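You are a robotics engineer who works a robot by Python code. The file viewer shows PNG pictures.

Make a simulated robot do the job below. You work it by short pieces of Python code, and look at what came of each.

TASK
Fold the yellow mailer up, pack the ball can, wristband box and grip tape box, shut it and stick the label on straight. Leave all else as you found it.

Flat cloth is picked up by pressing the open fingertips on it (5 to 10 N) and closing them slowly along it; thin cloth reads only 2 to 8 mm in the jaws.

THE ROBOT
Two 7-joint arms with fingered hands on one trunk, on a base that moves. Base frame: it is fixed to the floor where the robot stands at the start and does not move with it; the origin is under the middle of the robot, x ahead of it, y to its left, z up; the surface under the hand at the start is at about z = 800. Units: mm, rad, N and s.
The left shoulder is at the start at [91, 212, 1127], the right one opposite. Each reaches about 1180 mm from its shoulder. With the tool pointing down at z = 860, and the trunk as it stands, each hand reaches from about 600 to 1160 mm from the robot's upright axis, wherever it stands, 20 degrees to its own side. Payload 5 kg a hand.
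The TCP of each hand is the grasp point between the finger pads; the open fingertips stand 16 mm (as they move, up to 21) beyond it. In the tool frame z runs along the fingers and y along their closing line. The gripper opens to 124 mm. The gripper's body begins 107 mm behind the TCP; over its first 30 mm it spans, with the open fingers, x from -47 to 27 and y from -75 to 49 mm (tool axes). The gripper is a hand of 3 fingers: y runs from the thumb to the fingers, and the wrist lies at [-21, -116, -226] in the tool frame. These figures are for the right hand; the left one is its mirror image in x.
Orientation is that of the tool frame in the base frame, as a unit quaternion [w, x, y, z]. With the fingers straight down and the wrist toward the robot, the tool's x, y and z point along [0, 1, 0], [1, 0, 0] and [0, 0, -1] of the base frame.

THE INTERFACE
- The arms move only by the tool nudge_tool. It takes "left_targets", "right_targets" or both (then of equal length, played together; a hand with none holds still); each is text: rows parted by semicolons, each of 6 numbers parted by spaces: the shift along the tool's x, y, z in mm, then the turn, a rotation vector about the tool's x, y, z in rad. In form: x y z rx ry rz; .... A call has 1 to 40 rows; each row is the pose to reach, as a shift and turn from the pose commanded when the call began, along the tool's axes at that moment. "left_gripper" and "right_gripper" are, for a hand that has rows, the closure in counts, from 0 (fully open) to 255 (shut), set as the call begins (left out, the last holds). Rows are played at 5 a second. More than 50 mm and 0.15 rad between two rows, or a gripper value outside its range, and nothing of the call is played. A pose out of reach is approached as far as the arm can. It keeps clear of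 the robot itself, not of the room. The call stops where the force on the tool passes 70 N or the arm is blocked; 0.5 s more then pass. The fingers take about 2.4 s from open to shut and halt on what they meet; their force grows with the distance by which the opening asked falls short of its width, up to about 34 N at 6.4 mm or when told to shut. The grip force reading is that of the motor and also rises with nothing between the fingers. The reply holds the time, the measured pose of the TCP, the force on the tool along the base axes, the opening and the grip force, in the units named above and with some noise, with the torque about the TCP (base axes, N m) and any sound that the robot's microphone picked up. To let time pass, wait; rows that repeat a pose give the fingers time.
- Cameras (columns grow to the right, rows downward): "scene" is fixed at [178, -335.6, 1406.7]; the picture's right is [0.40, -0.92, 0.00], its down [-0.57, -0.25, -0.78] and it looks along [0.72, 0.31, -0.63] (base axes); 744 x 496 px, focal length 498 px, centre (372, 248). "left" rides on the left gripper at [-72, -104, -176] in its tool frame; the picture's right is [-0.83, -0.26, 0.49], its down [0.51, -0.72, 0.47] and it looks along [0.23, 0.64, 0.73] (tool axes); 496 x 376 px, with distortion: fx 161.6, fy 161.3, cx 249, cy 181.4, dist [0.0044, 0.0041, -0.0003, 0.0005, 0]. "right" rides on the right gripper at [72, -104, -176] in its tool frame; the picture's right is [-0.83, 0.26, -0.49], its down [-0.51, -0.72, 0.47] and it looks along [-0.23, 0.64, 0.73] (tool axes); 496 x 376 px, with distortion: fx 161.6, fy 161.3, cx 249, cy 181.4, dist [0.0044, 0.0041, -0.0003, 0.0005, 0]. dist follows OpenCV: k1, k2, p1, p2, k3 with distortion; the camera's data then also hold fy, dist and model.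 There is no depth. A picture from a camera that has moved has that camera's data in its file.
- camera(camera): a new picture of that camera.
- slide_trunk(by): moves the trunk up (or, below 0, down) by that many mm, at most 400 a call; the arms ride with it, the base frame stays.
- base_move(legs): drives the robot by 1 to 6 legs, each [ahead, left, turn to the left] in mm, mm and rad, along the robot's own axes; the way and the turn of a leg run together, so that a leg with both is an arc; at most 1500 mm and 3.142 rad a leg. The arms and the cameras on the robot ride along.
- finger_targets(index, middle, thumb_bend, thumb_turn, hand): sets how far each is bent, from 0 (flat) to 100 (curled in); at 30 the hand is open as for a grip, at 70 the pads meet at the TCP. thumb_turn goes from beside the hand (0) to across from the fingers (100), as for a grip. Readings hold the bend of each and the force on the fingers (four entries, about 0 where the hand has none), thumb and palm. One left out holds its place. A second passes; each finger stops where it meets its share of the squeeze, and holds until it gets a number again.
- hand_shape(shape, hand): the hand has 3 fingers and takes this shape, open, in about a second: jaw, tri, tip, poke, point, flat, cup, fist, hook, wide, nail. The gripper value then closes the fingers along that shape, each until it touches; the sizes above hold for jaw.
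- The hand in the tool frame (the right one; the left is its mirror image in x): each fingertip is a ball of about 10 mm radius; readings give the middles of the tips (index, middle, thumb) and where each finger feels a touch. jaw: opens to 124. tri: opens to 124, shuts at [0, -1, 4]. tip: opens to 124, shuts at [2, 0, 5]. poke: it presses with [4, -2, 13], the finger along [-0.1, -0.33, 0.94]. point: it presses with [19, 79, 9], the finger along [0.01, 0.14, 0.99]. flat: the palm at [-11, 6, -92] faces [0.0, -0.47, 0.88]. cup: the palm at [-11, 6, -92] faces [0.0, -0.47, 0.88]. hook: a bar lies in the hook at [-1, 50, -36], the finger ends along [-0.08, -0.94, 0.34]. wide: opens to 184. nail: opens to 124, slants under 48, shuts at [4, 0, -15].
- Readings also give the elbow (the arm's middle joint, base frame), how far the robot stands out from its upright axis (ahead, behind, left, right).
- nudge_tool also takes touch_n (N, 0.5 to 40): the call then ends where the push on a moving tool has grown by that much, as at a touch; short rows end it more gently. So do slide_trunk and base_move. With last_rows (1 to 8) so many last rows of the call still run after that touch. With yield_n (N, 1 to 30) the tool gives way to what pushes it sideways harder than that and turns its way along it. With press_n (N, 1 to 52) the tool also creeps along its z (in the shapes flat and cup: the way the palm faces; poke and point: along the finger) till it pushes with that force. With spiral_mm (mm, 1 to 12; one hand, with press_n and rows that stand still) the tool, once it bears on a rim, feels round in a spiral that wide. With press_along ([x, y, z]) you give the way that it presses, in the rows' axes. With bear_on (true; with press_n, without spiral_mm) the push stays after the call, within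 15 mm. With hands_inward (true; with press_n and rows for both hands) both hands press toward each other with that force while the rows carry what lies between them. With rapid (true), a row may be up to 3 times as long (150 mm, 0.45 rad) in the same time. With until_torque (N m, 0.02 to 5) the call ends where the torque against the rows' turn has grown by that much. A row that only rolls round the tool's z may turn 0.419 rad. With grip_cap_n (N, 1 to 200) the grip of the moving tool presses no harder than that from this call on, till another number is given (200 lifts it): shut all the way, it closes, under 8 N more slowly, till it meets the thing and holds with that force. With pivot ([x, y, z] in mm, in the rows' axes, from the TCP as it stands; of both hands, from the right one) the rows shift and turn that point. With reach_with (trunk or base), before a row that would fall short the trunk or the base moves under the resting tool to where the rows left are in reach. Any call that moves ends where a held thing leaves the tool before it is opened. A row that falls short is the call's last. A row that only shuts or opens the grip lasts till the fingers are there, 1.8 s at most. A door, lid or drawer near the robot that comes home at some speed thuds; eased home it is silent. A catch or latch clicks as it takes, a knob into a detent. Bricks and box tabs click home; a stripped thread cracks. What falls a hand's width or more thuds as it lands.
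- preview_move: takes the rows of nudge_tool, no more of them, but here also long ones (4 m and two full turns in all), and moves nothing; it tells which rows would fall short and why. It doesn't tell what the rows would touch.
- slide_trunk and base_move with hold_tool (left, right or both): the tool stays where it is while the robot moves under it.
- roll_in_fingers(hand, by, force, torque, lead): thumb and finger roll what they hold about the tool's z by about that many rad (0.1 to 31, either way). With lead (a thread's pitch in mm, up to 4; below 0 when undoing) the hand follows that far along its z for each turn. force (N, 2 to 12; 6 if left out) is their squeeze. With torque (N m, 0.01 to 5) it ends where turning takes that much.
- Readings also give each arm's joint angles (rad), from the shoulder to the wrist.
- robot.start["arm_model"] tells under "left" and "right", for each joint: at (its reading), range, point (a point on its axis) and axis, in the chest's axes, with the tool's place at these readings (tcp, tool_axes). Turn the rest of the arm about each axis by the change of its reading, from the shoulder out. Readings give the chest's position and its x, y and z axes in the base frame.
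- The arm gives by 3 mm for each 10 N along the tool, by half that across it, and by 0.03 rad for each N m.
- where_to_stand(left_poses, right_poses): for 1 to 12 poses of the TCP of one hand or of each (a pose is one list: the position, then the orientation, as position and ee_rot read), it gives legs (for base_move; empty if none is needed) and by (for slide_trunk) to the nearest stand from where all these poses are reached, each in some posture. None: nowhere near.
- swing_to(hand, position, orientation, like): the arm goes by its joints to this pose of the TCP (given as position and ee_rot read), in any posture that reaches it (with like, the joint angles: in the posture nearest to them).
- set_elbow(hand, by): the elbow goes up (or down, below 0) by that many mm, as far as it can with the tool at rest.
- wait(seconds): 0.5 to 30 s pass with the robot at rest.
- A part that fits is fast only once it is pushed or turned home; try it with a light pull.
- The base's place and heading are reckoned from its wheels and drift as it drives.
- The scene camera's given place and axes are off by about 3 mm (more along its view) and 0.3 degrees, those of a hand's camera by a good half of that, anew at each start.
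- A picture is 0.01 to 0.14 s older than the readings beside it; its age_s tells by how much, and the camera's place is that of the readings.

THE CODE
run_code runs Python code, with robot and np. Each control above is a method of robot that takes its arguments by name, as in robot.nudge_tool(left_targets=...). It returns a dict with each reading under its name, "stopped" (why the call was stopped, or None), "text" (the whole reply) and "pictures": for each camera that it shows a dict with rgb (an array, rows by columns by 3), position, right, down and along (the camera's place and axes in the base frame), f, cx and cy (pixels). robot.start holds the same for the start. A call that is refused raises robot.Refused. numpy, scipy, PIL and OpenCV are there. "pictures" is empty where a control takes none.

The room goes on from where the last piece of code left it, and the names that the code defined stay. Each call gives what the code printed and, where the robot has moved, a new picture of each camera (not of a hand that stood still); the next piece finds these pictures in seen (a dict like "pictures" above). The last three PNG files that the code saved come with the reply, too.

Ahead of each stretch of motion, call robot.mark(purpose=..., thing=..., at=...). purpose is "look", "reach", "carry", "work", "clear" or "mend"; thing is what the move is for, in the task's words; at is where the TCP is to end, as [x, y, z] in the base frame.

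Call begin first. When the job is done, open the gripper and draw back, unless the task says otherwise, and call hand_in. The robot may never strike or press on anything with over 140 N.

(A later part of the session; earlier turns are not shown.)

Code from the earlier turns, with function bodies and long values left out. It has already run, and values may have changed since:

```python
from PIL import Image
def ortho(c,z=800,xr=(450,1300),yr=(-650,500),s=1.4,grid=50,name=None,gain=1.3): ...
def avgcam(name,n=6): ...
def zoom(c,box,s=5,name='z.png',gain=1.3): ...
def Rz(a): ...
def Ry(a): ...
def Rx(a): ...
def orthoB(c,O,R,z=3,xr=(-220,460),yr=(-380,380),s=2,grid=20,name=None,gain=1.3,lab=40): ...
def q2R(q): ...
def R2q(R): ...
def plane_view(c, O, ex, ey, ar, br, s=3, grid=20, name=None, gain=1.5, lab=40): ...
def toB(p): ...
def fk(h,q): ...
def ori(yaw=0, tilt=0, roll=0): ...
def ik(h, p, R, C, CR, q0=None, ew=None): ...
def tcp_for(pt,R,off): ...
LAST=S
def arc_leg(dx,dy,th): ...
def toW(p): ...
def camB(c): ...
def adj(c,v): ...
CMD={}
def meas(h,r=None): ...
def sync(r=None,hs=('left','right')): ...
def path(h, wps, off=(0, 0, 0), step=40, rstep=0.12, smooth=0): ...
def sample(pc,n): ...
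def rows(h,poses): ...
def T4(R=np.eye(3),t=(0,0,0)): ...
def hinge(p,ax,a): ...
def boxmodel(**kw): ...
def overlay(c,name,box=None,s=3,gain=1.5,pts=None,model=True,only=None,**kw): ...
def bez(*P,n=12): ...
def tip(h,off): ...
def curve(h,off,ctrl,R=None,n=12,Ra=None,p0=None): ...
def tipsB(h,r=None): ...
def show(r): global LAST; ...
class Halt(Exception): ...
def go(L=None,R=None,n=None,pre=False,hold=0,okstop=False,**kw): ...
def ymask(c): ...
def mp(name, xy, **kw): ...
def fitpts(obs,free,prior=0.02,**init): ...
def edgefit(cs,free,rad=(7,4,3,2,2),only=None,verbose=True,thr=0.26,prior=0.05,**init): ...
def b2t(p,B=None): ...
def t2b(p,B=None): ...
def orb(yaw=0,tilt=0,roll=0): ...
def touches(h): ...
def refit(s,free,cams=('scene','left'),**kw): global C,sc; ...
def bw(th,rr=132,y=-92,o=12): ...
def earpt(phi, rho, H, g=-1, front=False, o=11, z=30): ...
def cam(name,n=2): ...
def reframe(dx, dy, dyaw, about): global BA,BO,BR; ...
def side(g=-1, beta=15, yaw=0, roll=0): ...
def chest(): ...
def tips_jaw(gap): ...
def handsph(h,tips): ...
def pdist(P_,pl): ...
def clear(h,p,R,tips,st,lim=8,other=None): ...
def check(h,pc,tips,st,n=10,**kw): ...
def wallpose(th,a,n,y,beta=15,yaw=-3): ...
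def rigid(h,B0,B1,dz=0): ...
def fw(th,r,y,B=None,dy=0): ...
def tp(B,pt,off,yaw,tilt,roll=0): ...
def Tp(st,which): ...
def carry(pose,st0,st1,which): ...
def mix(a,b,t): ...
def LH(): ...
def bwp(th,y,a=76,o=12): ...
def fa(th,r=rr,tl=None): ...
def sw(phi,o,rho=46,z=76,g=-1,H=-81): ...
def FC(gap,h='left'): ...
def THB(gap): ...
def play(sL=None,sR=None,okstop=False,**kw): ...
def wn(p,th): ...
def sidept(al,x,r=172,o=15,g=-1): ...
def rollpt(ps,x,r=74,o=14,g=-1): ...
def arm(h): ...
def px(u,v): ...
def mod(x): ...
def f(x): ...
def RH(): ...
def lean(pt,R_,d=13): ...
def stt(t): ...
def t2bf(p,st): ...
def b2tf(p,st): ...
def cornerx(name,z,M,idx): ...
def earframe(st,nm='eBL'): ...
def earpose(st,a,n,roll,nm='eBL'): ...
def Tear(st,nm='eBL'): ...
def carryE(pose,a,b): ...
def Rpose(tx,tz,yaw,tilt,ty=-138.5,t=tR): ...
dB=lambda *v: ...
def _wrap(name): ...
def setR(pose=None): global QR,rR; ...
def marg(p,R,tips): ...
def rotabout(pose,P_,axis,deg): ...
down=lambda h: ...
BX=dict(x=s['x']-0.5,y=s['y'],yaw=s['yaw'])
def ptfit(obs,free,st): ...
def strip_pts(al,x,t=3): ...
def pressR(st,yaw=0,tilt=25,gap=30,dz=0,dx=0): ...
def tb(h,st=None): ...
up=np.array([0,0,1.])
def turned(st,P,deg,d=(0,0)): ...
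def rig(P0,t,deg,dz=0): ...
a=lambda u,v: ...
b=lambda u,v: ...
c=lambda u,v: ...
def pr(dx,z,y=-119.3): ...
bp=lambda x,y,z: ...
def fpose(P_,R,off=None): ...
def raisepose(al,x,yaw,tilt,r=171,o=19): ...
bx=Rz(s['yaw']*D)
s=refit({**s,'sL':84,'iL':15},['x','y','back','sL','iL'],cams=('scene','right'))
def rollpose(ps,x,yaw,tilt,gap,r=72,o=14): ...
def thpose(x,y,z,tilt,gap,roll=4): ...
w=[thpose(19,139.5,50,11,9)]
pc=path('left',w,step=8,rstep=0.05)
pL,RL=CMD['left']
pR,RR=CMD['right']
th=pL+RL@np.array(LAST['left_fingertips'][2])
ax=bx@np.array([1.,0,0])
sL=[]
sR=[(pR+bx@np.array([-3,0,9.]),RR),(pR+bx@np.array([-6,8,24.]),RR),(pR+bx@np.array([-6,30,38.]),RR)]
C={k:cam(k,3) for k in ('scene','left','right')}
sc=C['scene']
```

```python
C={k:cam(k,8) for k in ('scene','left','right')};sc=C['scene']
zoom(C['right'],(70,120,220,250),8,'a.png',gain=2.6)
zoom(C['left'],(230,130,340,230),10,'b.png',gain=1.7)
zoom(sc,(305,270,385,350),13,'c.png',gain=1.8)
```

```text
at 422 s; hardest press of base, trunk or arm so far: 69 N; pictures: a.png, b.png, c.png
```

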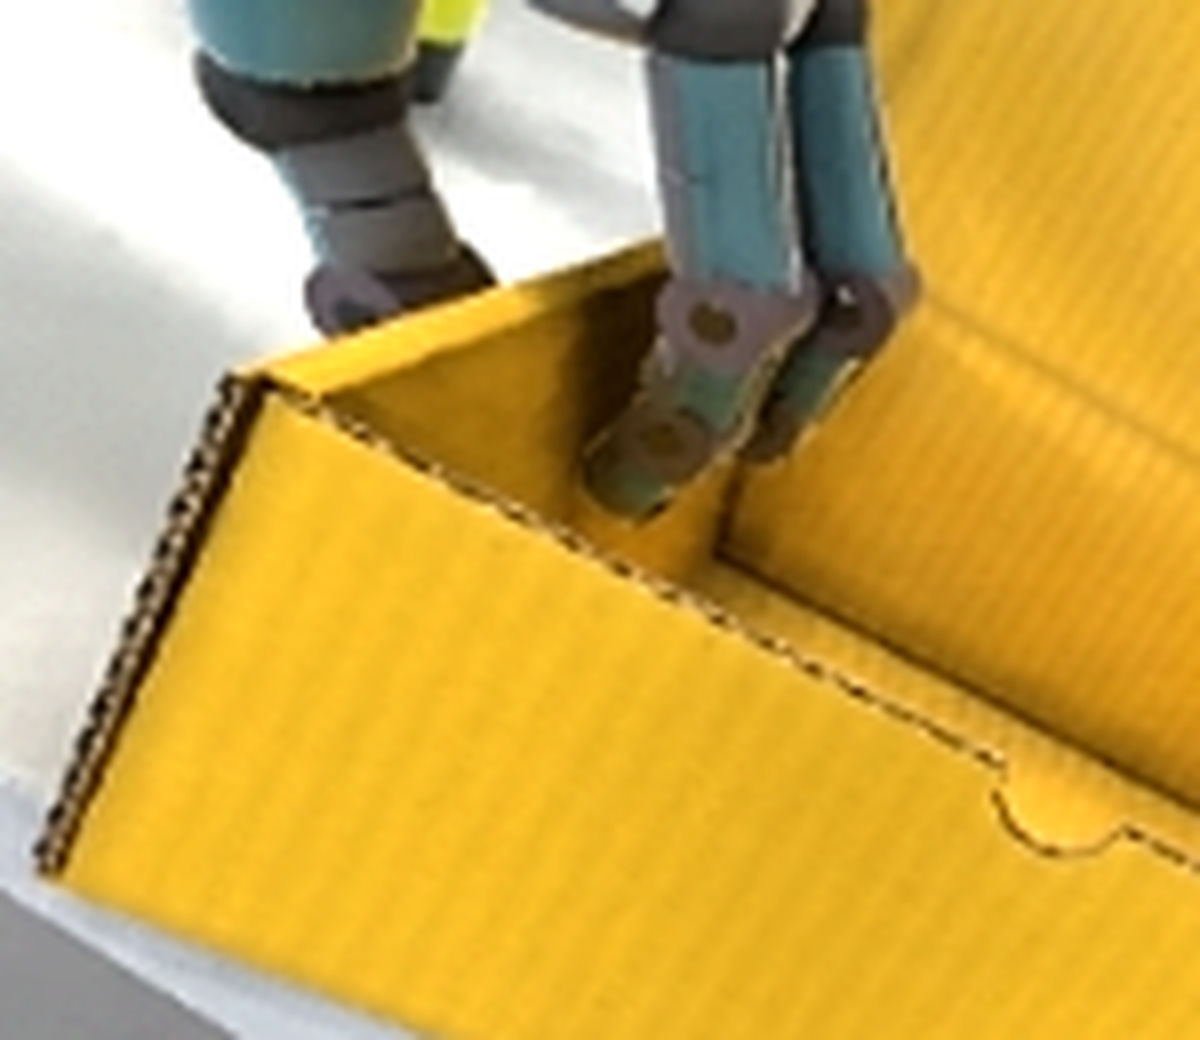

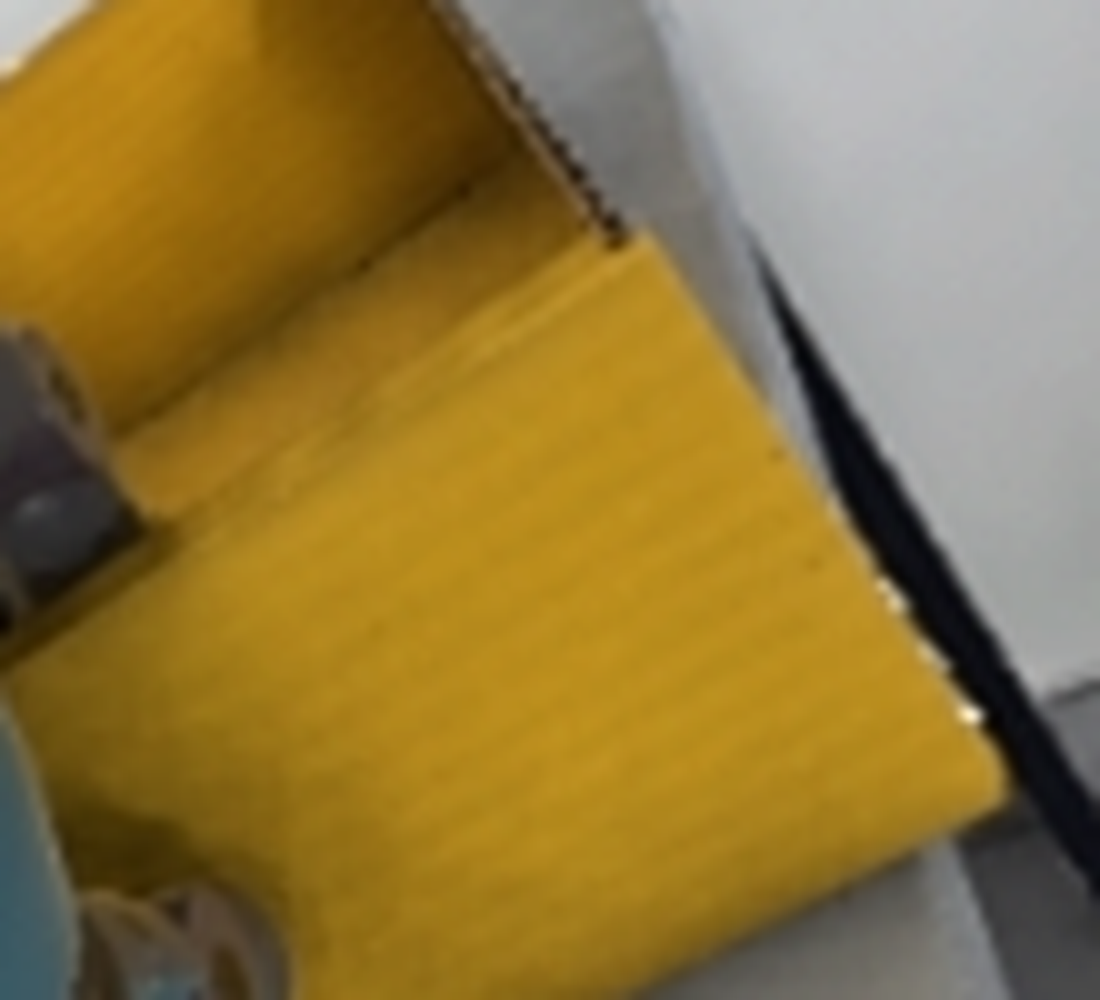

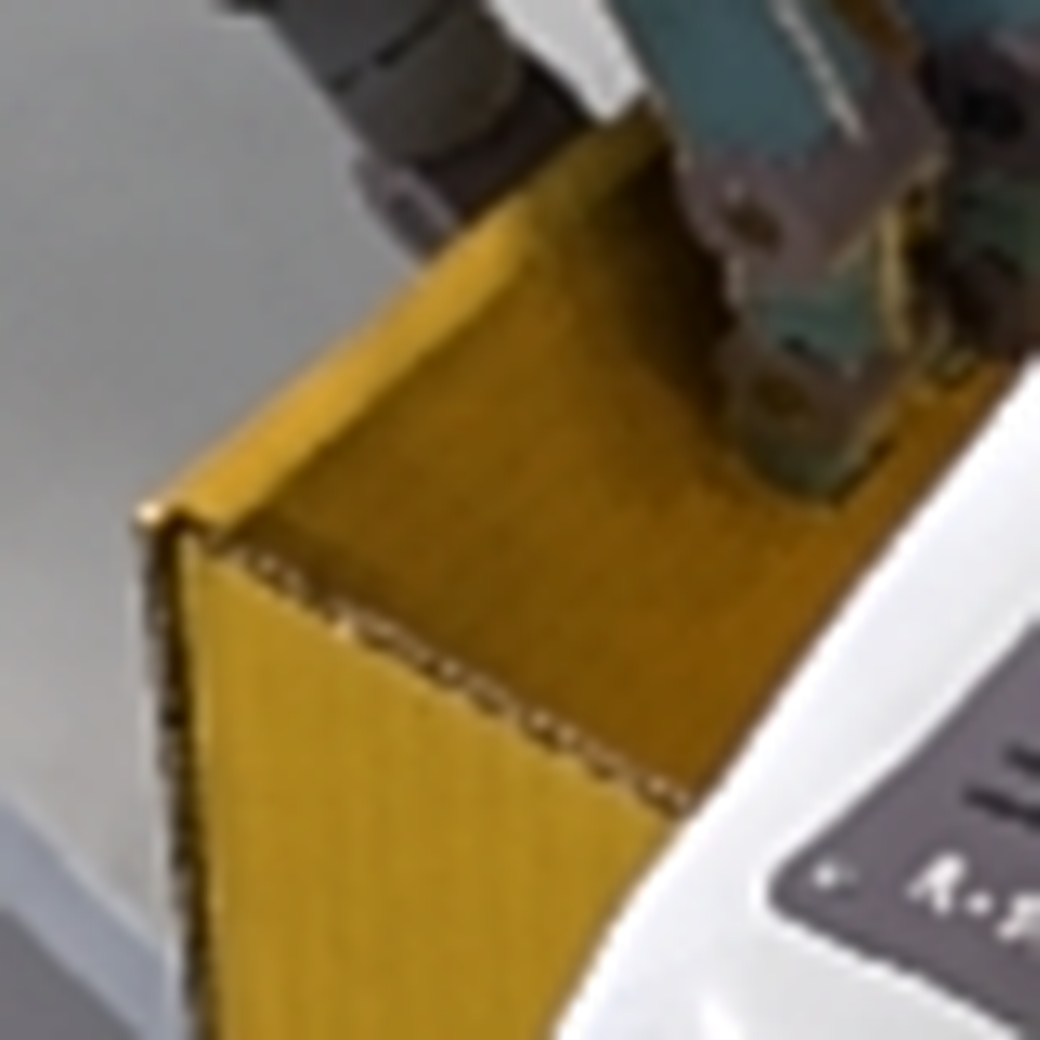

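```python
sync(LAST,['left']);pL,RL=CMD['left']
th=pL+RL@np.array(LAST['left_fingertips'][2])
sL=[(pL,RL)]
for t in (0.33,0.66,1):
    p,R=rotabout((pL,RL),th,ax,-7*t);sL.append((p+bx@np.array([0,2.5*t,0]),R))
r=play(sL=sL+[sL[-1]],left_gripper=255,grip_cap_n=28,okstop=True)
tb('left')
C={k:cam(k,4) for k in ('scene','left','right')};sc=C['scene']
zoom(C['right'],(70,120,220,250),8,'a.png',gain=2.6)
zoom(sc,(290,230,450,390),7,'c.png',gain=1.8)
```

```text
t=423.6 stop=None
 left: B[-65.8  70.7  63.3] F[-0.7  0.1  0.1] gap 17.7 g 28.4 elb[-229.  644.  414.] ff[13.3, 7.8, 0.0, 0.0, 21.3, 0.1] tips[[-72, 52, 67], [-48, 57, 69], [-70, 83, 55]]
 right: B[-126.  -120.7  140.8] F[ 0.3 -0.5  0.8] gap 30.9 g 0.1 elb[-641. -453.  440.] ff[0.1, 0.0, 0.1, 0.0, 0.1, 0.1] tips[[-104, -107, 149], [-100, -132, 150], [-145, -125, 124]]
   left_touch [[-9.5, 9.5, 2.8], [15.4, 11.1, 2.6], [-0.8, -9.6, 5.8]]
left_touch [[8.2, 122.3, 64.5], [33.1, 121.7, 66.9], [17.2, 138.3, 53.8]]
left_fingertips [[8.0, 114.9, 67.1], [32.3, 115.1, 68.9], [16.2, 145.1, 54.6]]
at 424 s; hardest press of base, trunk or arm so far: 69 N; pictures: scene, left, a.png, c.png
```

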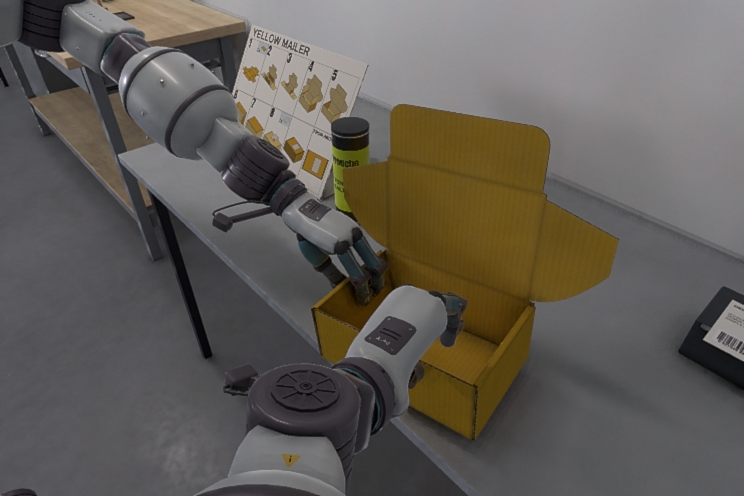

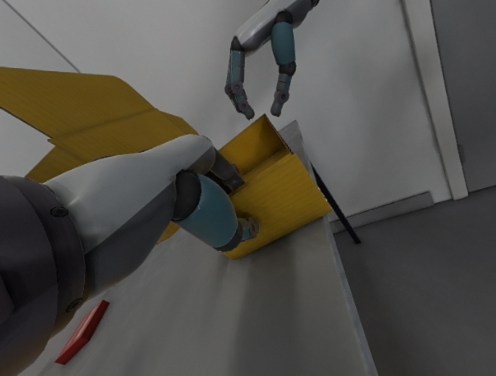

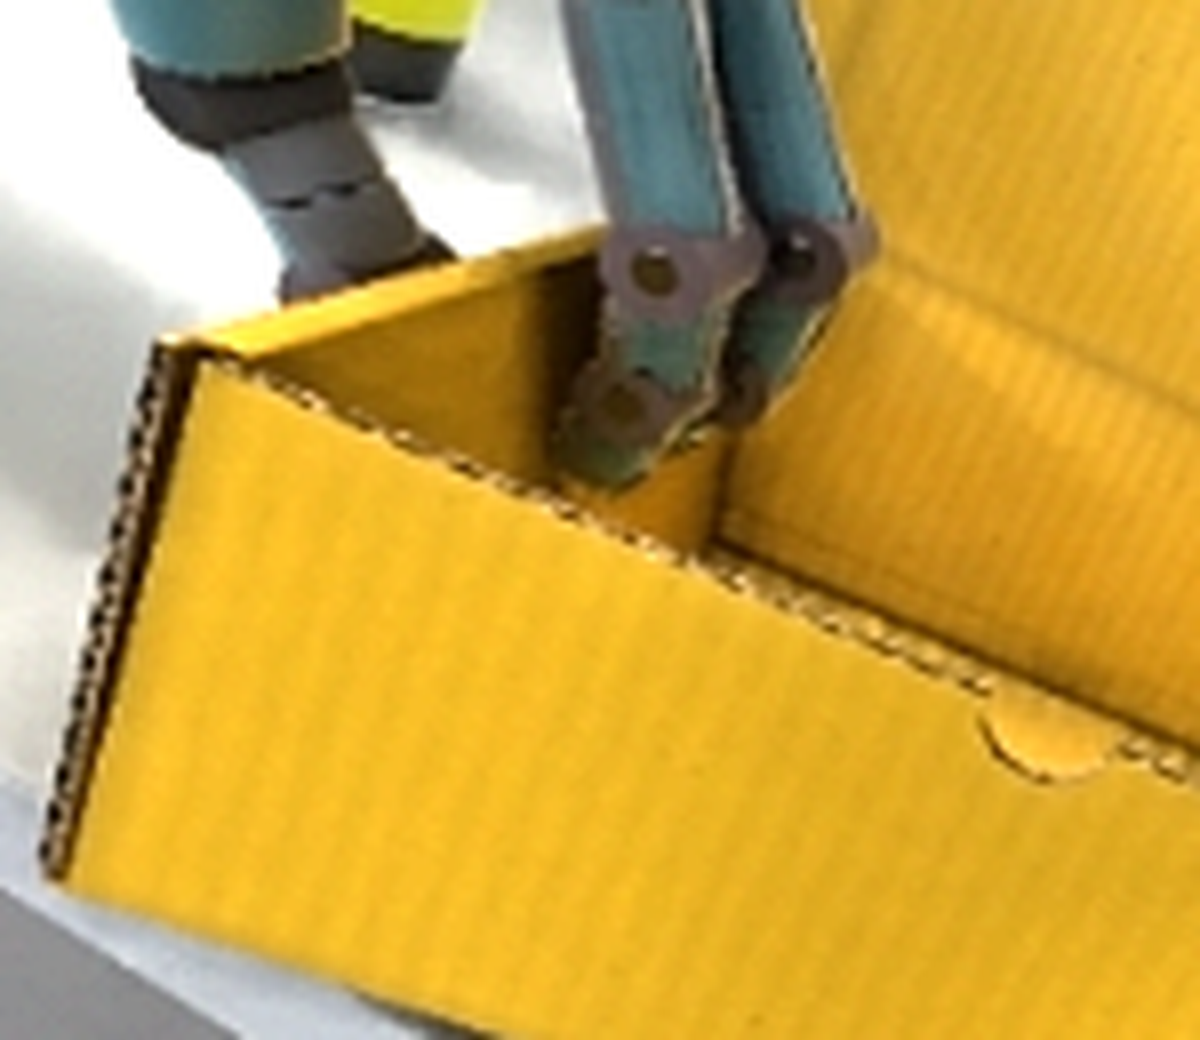

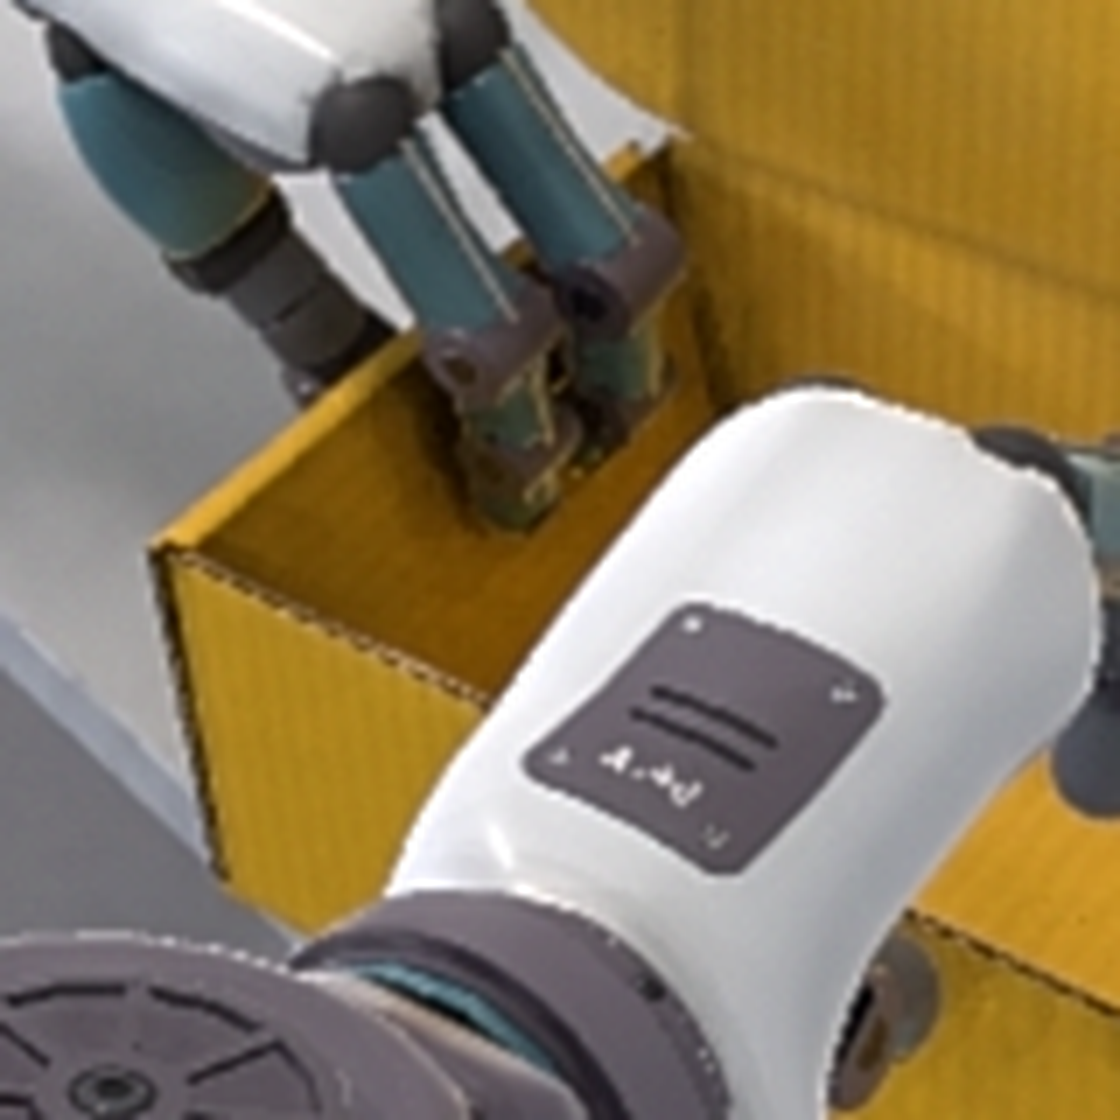

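```python
sync(LAST,['left']);pL,RL=CMD['left']
th=pL+RL@np.array(LAST['left_fingertips'][2])
robot.mark(purpose='mend',thing='left inner wall, gripped lower',at=toW(thpose(17,143,21,7,31)[0]).tolist())
sL=[]
for t in (0.5,1):
    p,R=rotabout((pL,RL),th,ax,7*t);sL.append((p+bx@np.array([0,-3.5*t,0]),R))
r=play(sL=sL,okstop=True)
tb('left')
yo=t2bf(meas('left')[0]+meas('left')[1]@np.array(LAST['left_touch'][2]),s)[1] if LAST.get('left_touch') and LAST['left_touch'][2] else 134
print('outer',yo)
w=[thpose(17,yo+11,48,14,31),thpose(17,yo+10.5,21,6,31)]
print(clear('left',*w[-1],tips_jaw(31),{**s,'sL':90,'iL':168,'y':s['y']+yo-128.5},lim=6,other=RH()))
if not r['stopped']:
    r=go(L=path('left',w,step=9,rstep=0.07),left_gripper=212,okstop=True)
    tb('left')
C={k:cam(k,4) for k in ('scene','left','right')};sc=C['scene']
zoom(C['right'],(70,120,220,250),8,'a.png',gain=2.6)
```

```text
t=424.6 stop=None
 left: B[-66.   66.8  61.3] F[ 0.3  0.3 -0.1] gap 17.4 g 27.8 elb[-207.  610.  469.] ff[13.1, 7.6, 0.1, 0.0, 20.2, 0.1] tips[[-71, 49, 63], [-48, 53, 64], [-69, 80, 54]]
 right: B[-126.1 -120.2  140.7] F[-0.7 -0.3  0.1] gap 30.9 g 0.1 elb[-642. -452.  435.] ff[0.1, 0.0, 0.1, 0.0, 0.0, 0.0] tips[[-105, -106, 149], [-100, -132, 150], [-145, -125, 124]]
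   left_touch [[-8.8, 10.3, 3.4], [15.4, 9.8, 3.0], [-0.7, -7.8, 5.4]]
left_touch [[8.0, 117.5, 61.0], [32.1, 118.6, 62.9], [16.3, 134.0, 53.5]]
left_fingertips [[7.9, 112.1, 62.6], [31.7, 111.9, 64.3], [16.4, 141.8, 54.3]]
outer 133.99753614206855
['sL:thT 1', 'iL:idxT 3']
t=426.1 stop=None
 left: B[-63.9  57.8  30.2] F[ 0.9 -0.7  0.5] gap 35.6 g 0.0 elb[-189.  494.  555.] ff[0.2, 0.5, 0.0, 0.0, 0.4, 0.0] tips[[-67, 27, 28], [-42, 32, 30], [-69, 84, 24]]
 right: B[-126.  -120.6  140.7] F[ 0.5  0.1 -0.5] gap 30.9 g 0.2 elb[-644. -452.  436.] ff[0.1, 0.0, 0.0, 0.0, 0.0, 0.0] tips[[-104, -107, 149], [-100, -132, 150], [-145, -125, 124]]
   left_touch [None, [16.6, 20.0, 7.0], [0.0, -17.7, 5.1]]
left_touch [None, [34.0, 98.7, 26.6], [17.3, 136.3, 23.2]]
left_fingertips [[8.1, 89.9, 28.2], [33.6, 89.7, 29.7], [17.1, 146.4, 23.5]]
at 426 s; hardest press of base, trunk or arm so far: 69 N; pictures: scene, left, a.png
```

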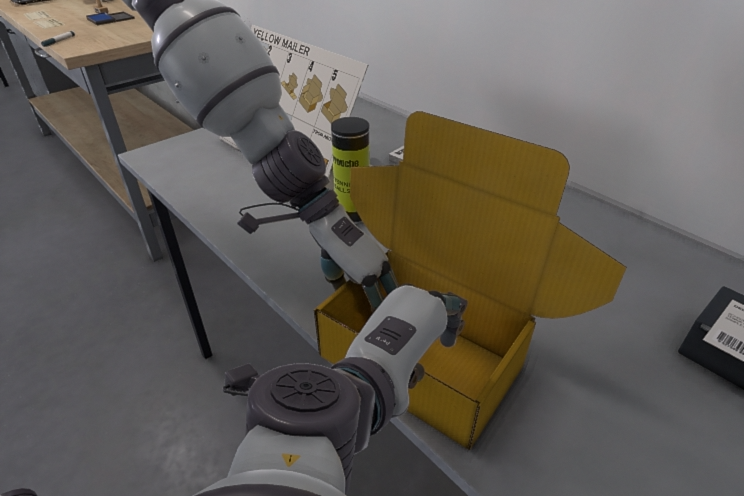

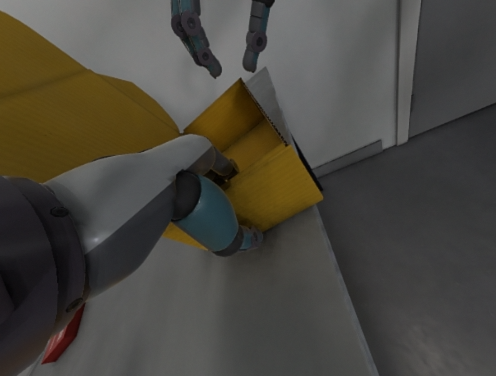

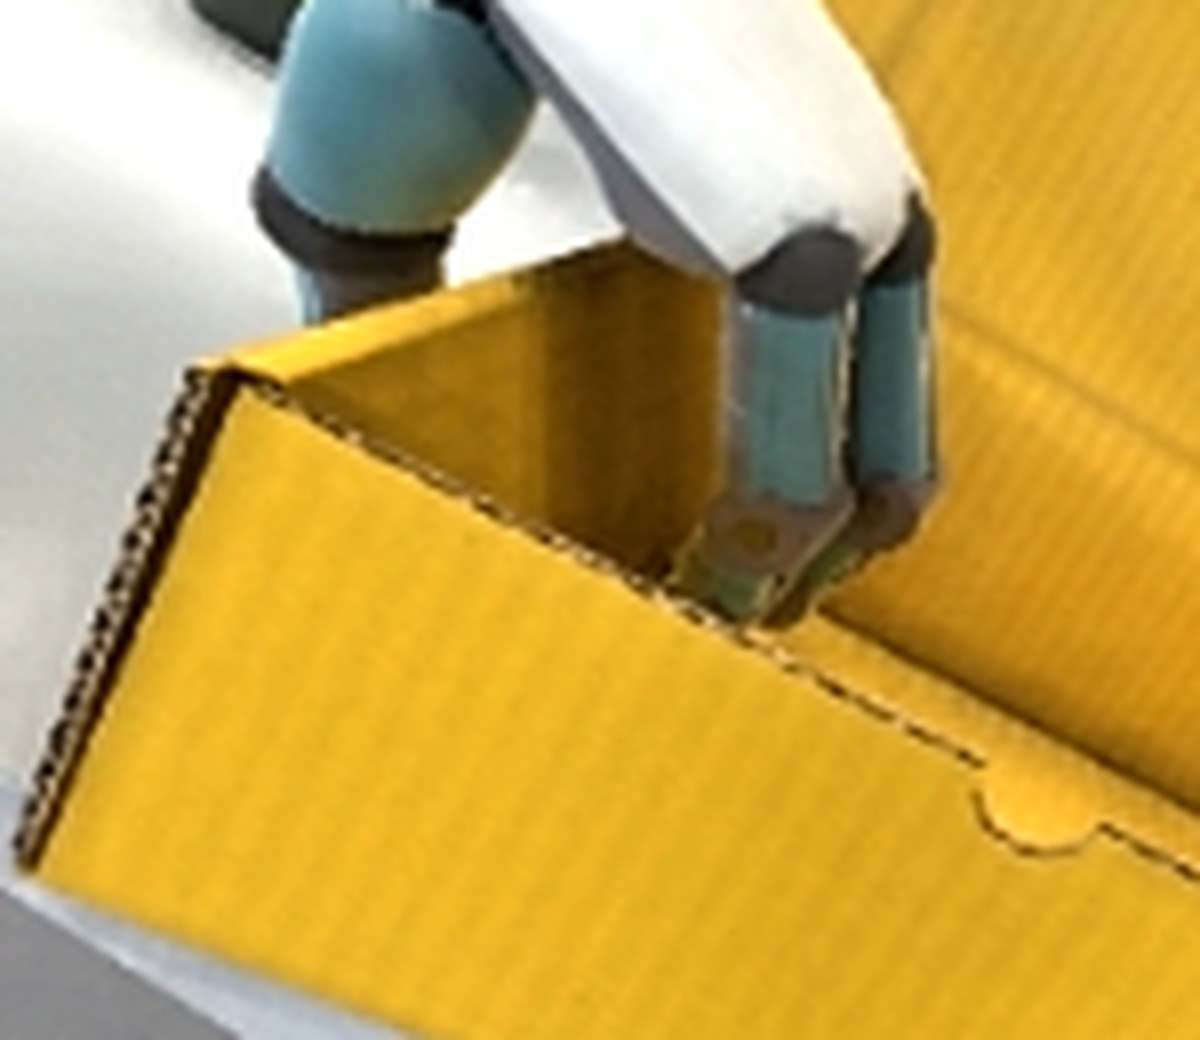

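```python
sync(LAST,['left'])
w=[thpose(17,145,23,8,20),thpose(17,144.5,23,12,8)]
robot.mark(purpose='work',thing='press the left inner wall out against the ears',at=toW(w[-1][0]).tolist())
r=go(L=path('left',w,step=6,rstep=0.04),n=4,hold=1,left_gripper=255,grip_cap_n=200,okstop=True)
tb('left')
C={k:cam(k,4) for k in ('scene','left','right')};sc=C['scene']
zoom(C['right'],(70,120,220,250),8,'a.png',gain=2.6)
zoom(sc,(290,230,450,390),7,'c.png',gain=1.8)
```

```text
t=427.6 stop=None
 left: B[-66.6  69.1  29. ] F[ 0.1  0.7 -0.6] gap 16.7 g 34.6 elb[-196.  558.  507.] ff[17.2, 8.8, 0.0, 0.0, 26.0, 0.1] tips[[-72, 51, 29], [-47, 56, 31], [-69, 75, 27]]
 right: B[-125.9 -120.8  140.8] F[ 0.3  0.8 -0.3] gap 30.9 g 0.0 elb[-644. -452.  436.] ff[0.0, 0.0, 0.0, 0.1, 0.0, 0.1] tips[[-104, -107, 149], [-100, -132, 150], [-145, -126, 124]]
   left_touch [[-8.8, 7.6, 1.9], [15.5, 9.9, 1.9], [-1.1, 0.0, 1.7]]
left_touch [[7.8, 122.9, 28.1], [32.1, 121.0, 30.3], [15.5, 130.5, 27.3]]
left_fingertips [[8.2, 114.2, 28.8], [33.3, 114.2, 31.0], [15.1, 137.6, 27.4]]
at 428 s; hardest press of base, trunk or arm so far: 69 N; pictures: scene, left, a.png, c.png
```

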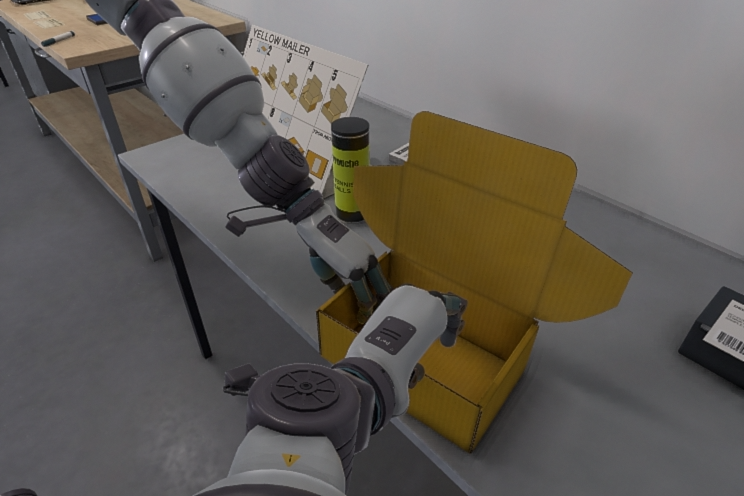

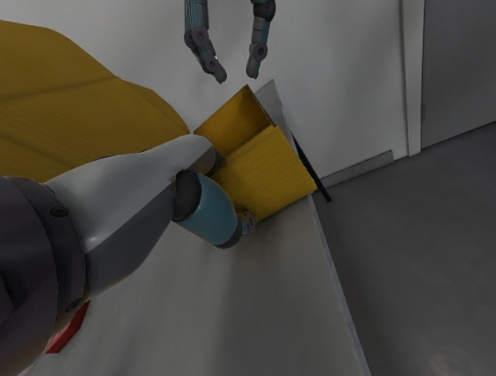

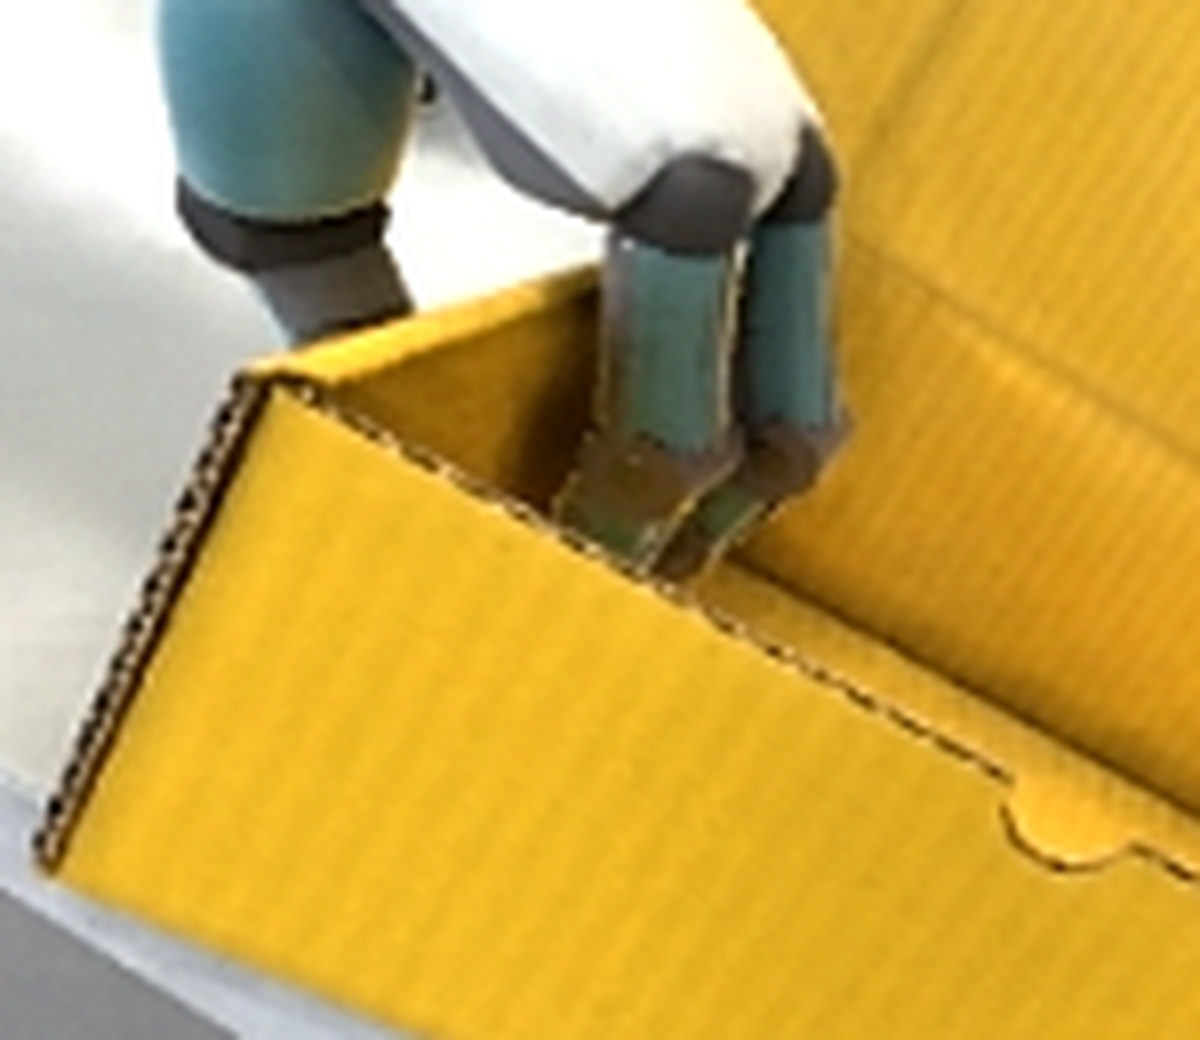

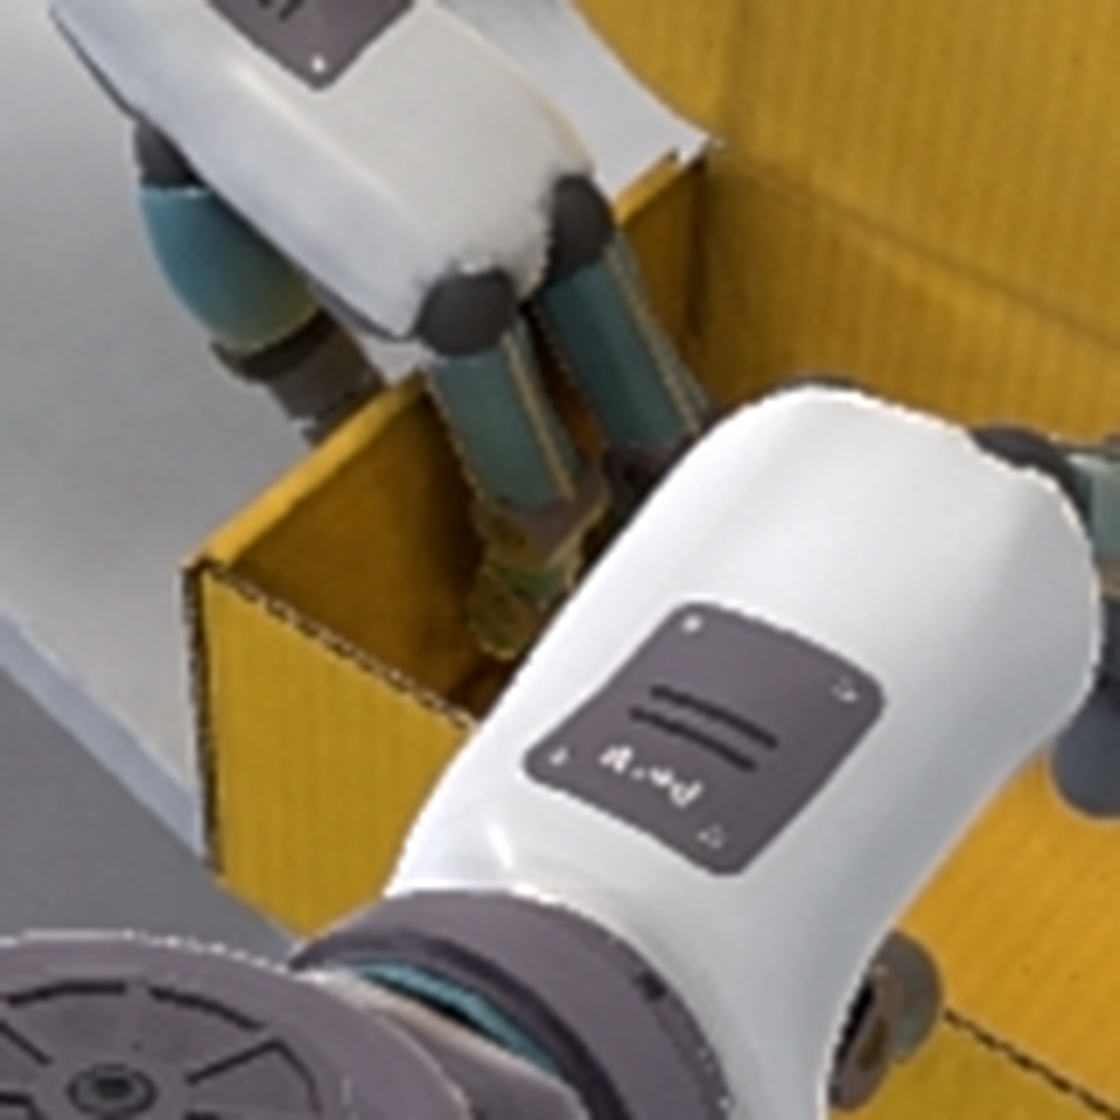

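```python
sync(LAST);PL=CMD['left'];pR,RR=CMD['right']
s.update(sL=90,iL=180,eFL=90,eBL=90);o=bx@np.array([0,3.3,0]);s['x']+=o[0];s['y']+=o[1]
Pv=bp(17,123,0);dd=np.array([46,0,0.]);deg=-11.5
sn=turned(s,Pv,deg+1,(46,0));print(sn['x'],sn['y'],sn['yaw'])
T=np.array(LAST['right_fingertips']);Rn=ori(sn['yaw'],31,0)
tg=b2tf(np.array([-54,112,132.]),sn)-Rn@T[1]
pcR=path('right',[(pR*0.5+tg*0.5+np.array([-8,0,14.]),None),(tg,Rn)],step=40);n=7
sR=sample(pcR,n);ts=[min(1,(i+1)/5) for i in range(n)]
sL=[(lambda q:(q[0]+dd*t,q[1]))(rotabout(PL,Pv,(0,0,1),deg*t)) for t in ts]
for t,a_,b_ in zip(ts,sL,sR): print(clear('right',*b_,T,turned(s,Pv,deg*t,(46*t,0)),lim=8,other=(*a_,np.array(LAST['left_fingertips']))))
robot.mark(purpose='carry',thing='the mailer, back from the table edge',at=toW(sL[-1][0]).tolist())
r=play(sL=sL,sR=sR,okstop=True)
s=refit({**sn,'back':84},['x','y','yaw','back','front','lid','tuck','dL','dR'],cams=('scene','right'))
overlay(sc,'a.png',(220,90,660,480),3,**s)
overlay(C['right'],'b.png',(100,50,430,330),4,**s)
tb('left');tb('right')
```

```text
-35.1 -58.4 0.5
[]
[]
[]
[]
[]
[]
['sL:thT 4']
t=429.6 stop=None
 left: B[-18.9  69.7  29.7] F[-0.  -0.2 -0.4] gap 14.7 g 34.3 elb[-188.  500.  534.] ff[17.6, 10.8, 0.0, 0.1, 28.4, 0.1] tips[[-27, 53, 29], [-4, 53, 32], [-19, 77, 27]]
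 right: B[-115.6   69.9  124.6] F[-0.1 -1.1  0.4] gap 30.9 g 0.0 elb[-542. -334.  186.] ff[0.0, 0.0, 0.0, 0.0, 0.0, 0.1] tips[[-92, 80, 132], [-92, 54, 133], [-136, 69, 108]]
   left_touch [[-7.7, 8.7, 1.7], [15.1, 9.5, 1.6], [-1.2, -0.1, 1.9]]
{'x': -34.0, 'y': -62.4, 'yaw': -2.0, 'back': 81.4, 'front': 87.7, 'lid': 6.4, 'tuck': -27.8, 'dL': 3.6, 'dR': -19.7} n [124, 150] med 0.57
left_touch [[3.2, 123.4, 29.3], [26.0, 123.7, 31.1], [9.5, 132.3, 27.7]]
left_fingertips [[2.8, 115.8, 29.4], [26.0, 116.4, 31.5], [10.3, 139.8, 27.0]]
right_fingertips [[-62.7, 140.1, 132.4], [-61.5, 114.4, 133.3], [-106.3, 127.3, 108.4]]
at 430 s; hardest press of base, trunk or arm so far: 69 N; pictures: scene, right, left, a.png, b.png
```

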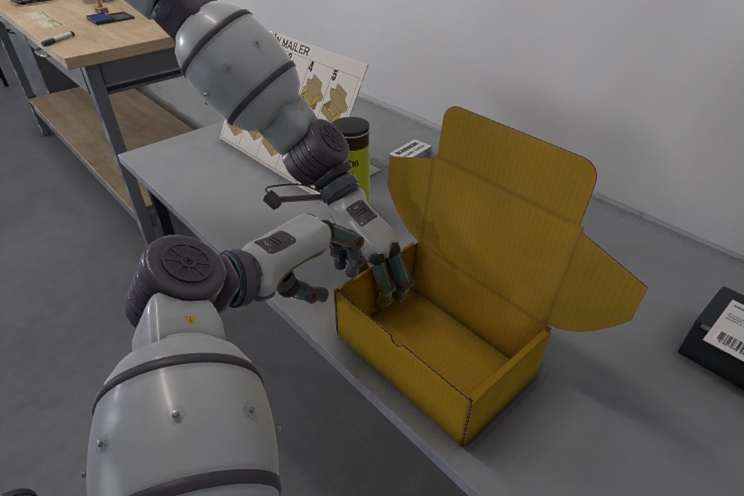

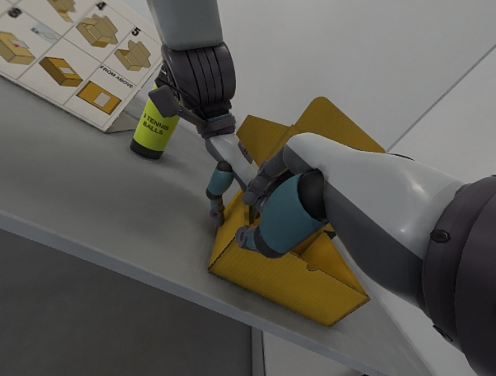

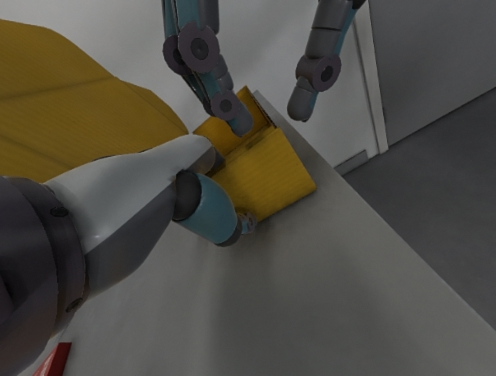

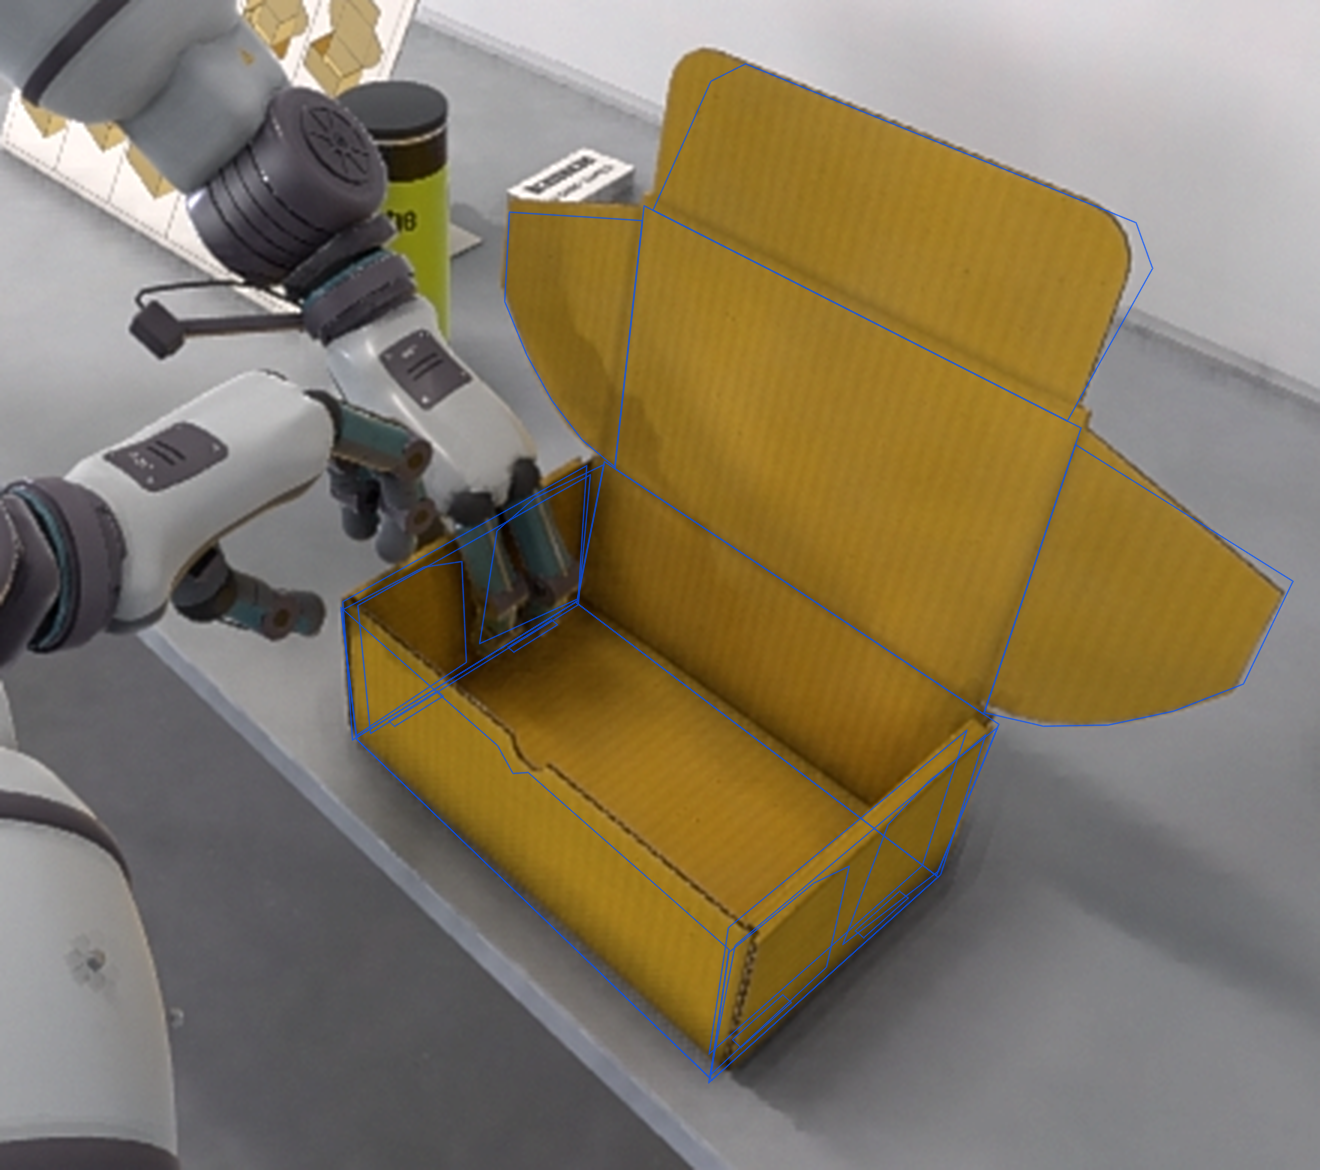

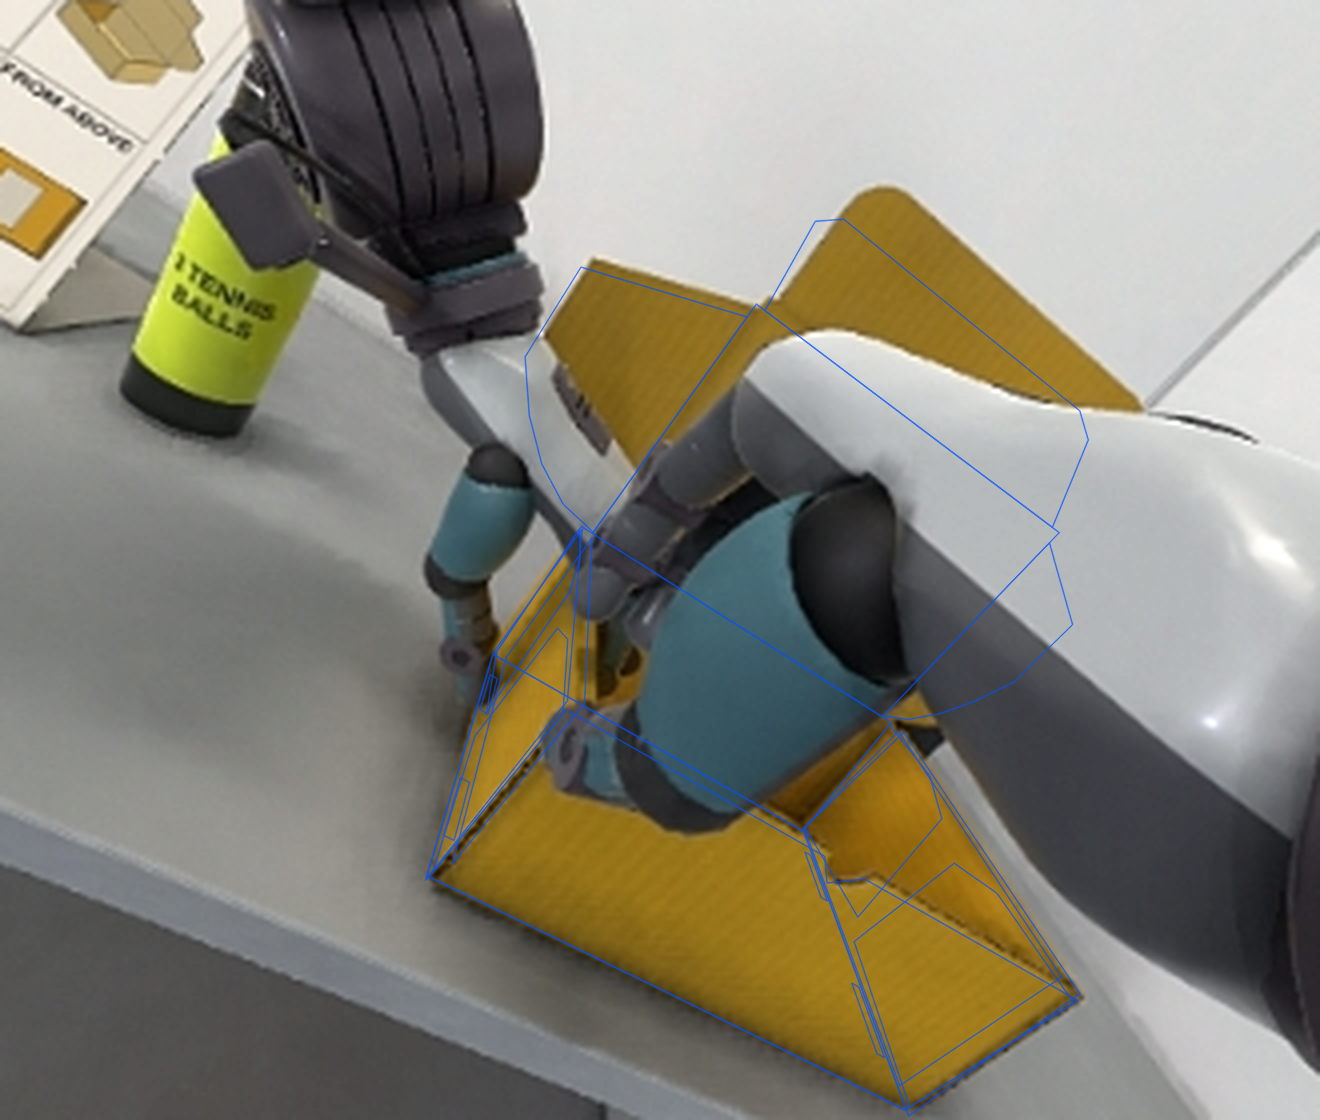

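```python
import inspect
s.update(front=90,back=84,lid=0,tuck=0)
C={k:cam(k,3) for k in ('scene','left','right')}
Image.fromarray(np.clip(C['scene']['rgb'],0,255).astype(np.uint8)).resize((1488,992),Image.LANCZOS).save('sc.png')
overlay(C['left'],'l.png',s=3,model=False)
overlay(C['right'],'r.png',s=3,model=False)
print(BX, bx)
print(tb('right',s)); print(tb('left',s))
print(C['scene'].keys())
```

```text
{'x': -57.8, 'y': -62.5, 'yaw': 11.0} [[ 0.98162718 -0.190809    0.        ]
 [ 0.190809    0.98162718  0.        ]
 [ 0.          0.          1.        ]]
right_fingertips [[-62.7, 140.1, 132.4], [-61.5, 114.4, 133.3], [-106.3, 127.3, 108.4]]
None
left_touch [[3.2, 123.4, 29.3], [26.0, 123.7, 31.1], [9.5, 132.3, 27.7]]
left_fingertips [[2.8, 115.8, 29.4], [26.0, 116.4, 31.5], [10.3, 139.8, 27.0]]
None
dict_keys(['position', 'right', 'down', 'along', 'f', 'cx', 'cy', 'age_s', 'rgb'])
at 430 s; hardest press of base, trunk or arm so far: 69 N; pictures: sc.png, l.png, r.png
```

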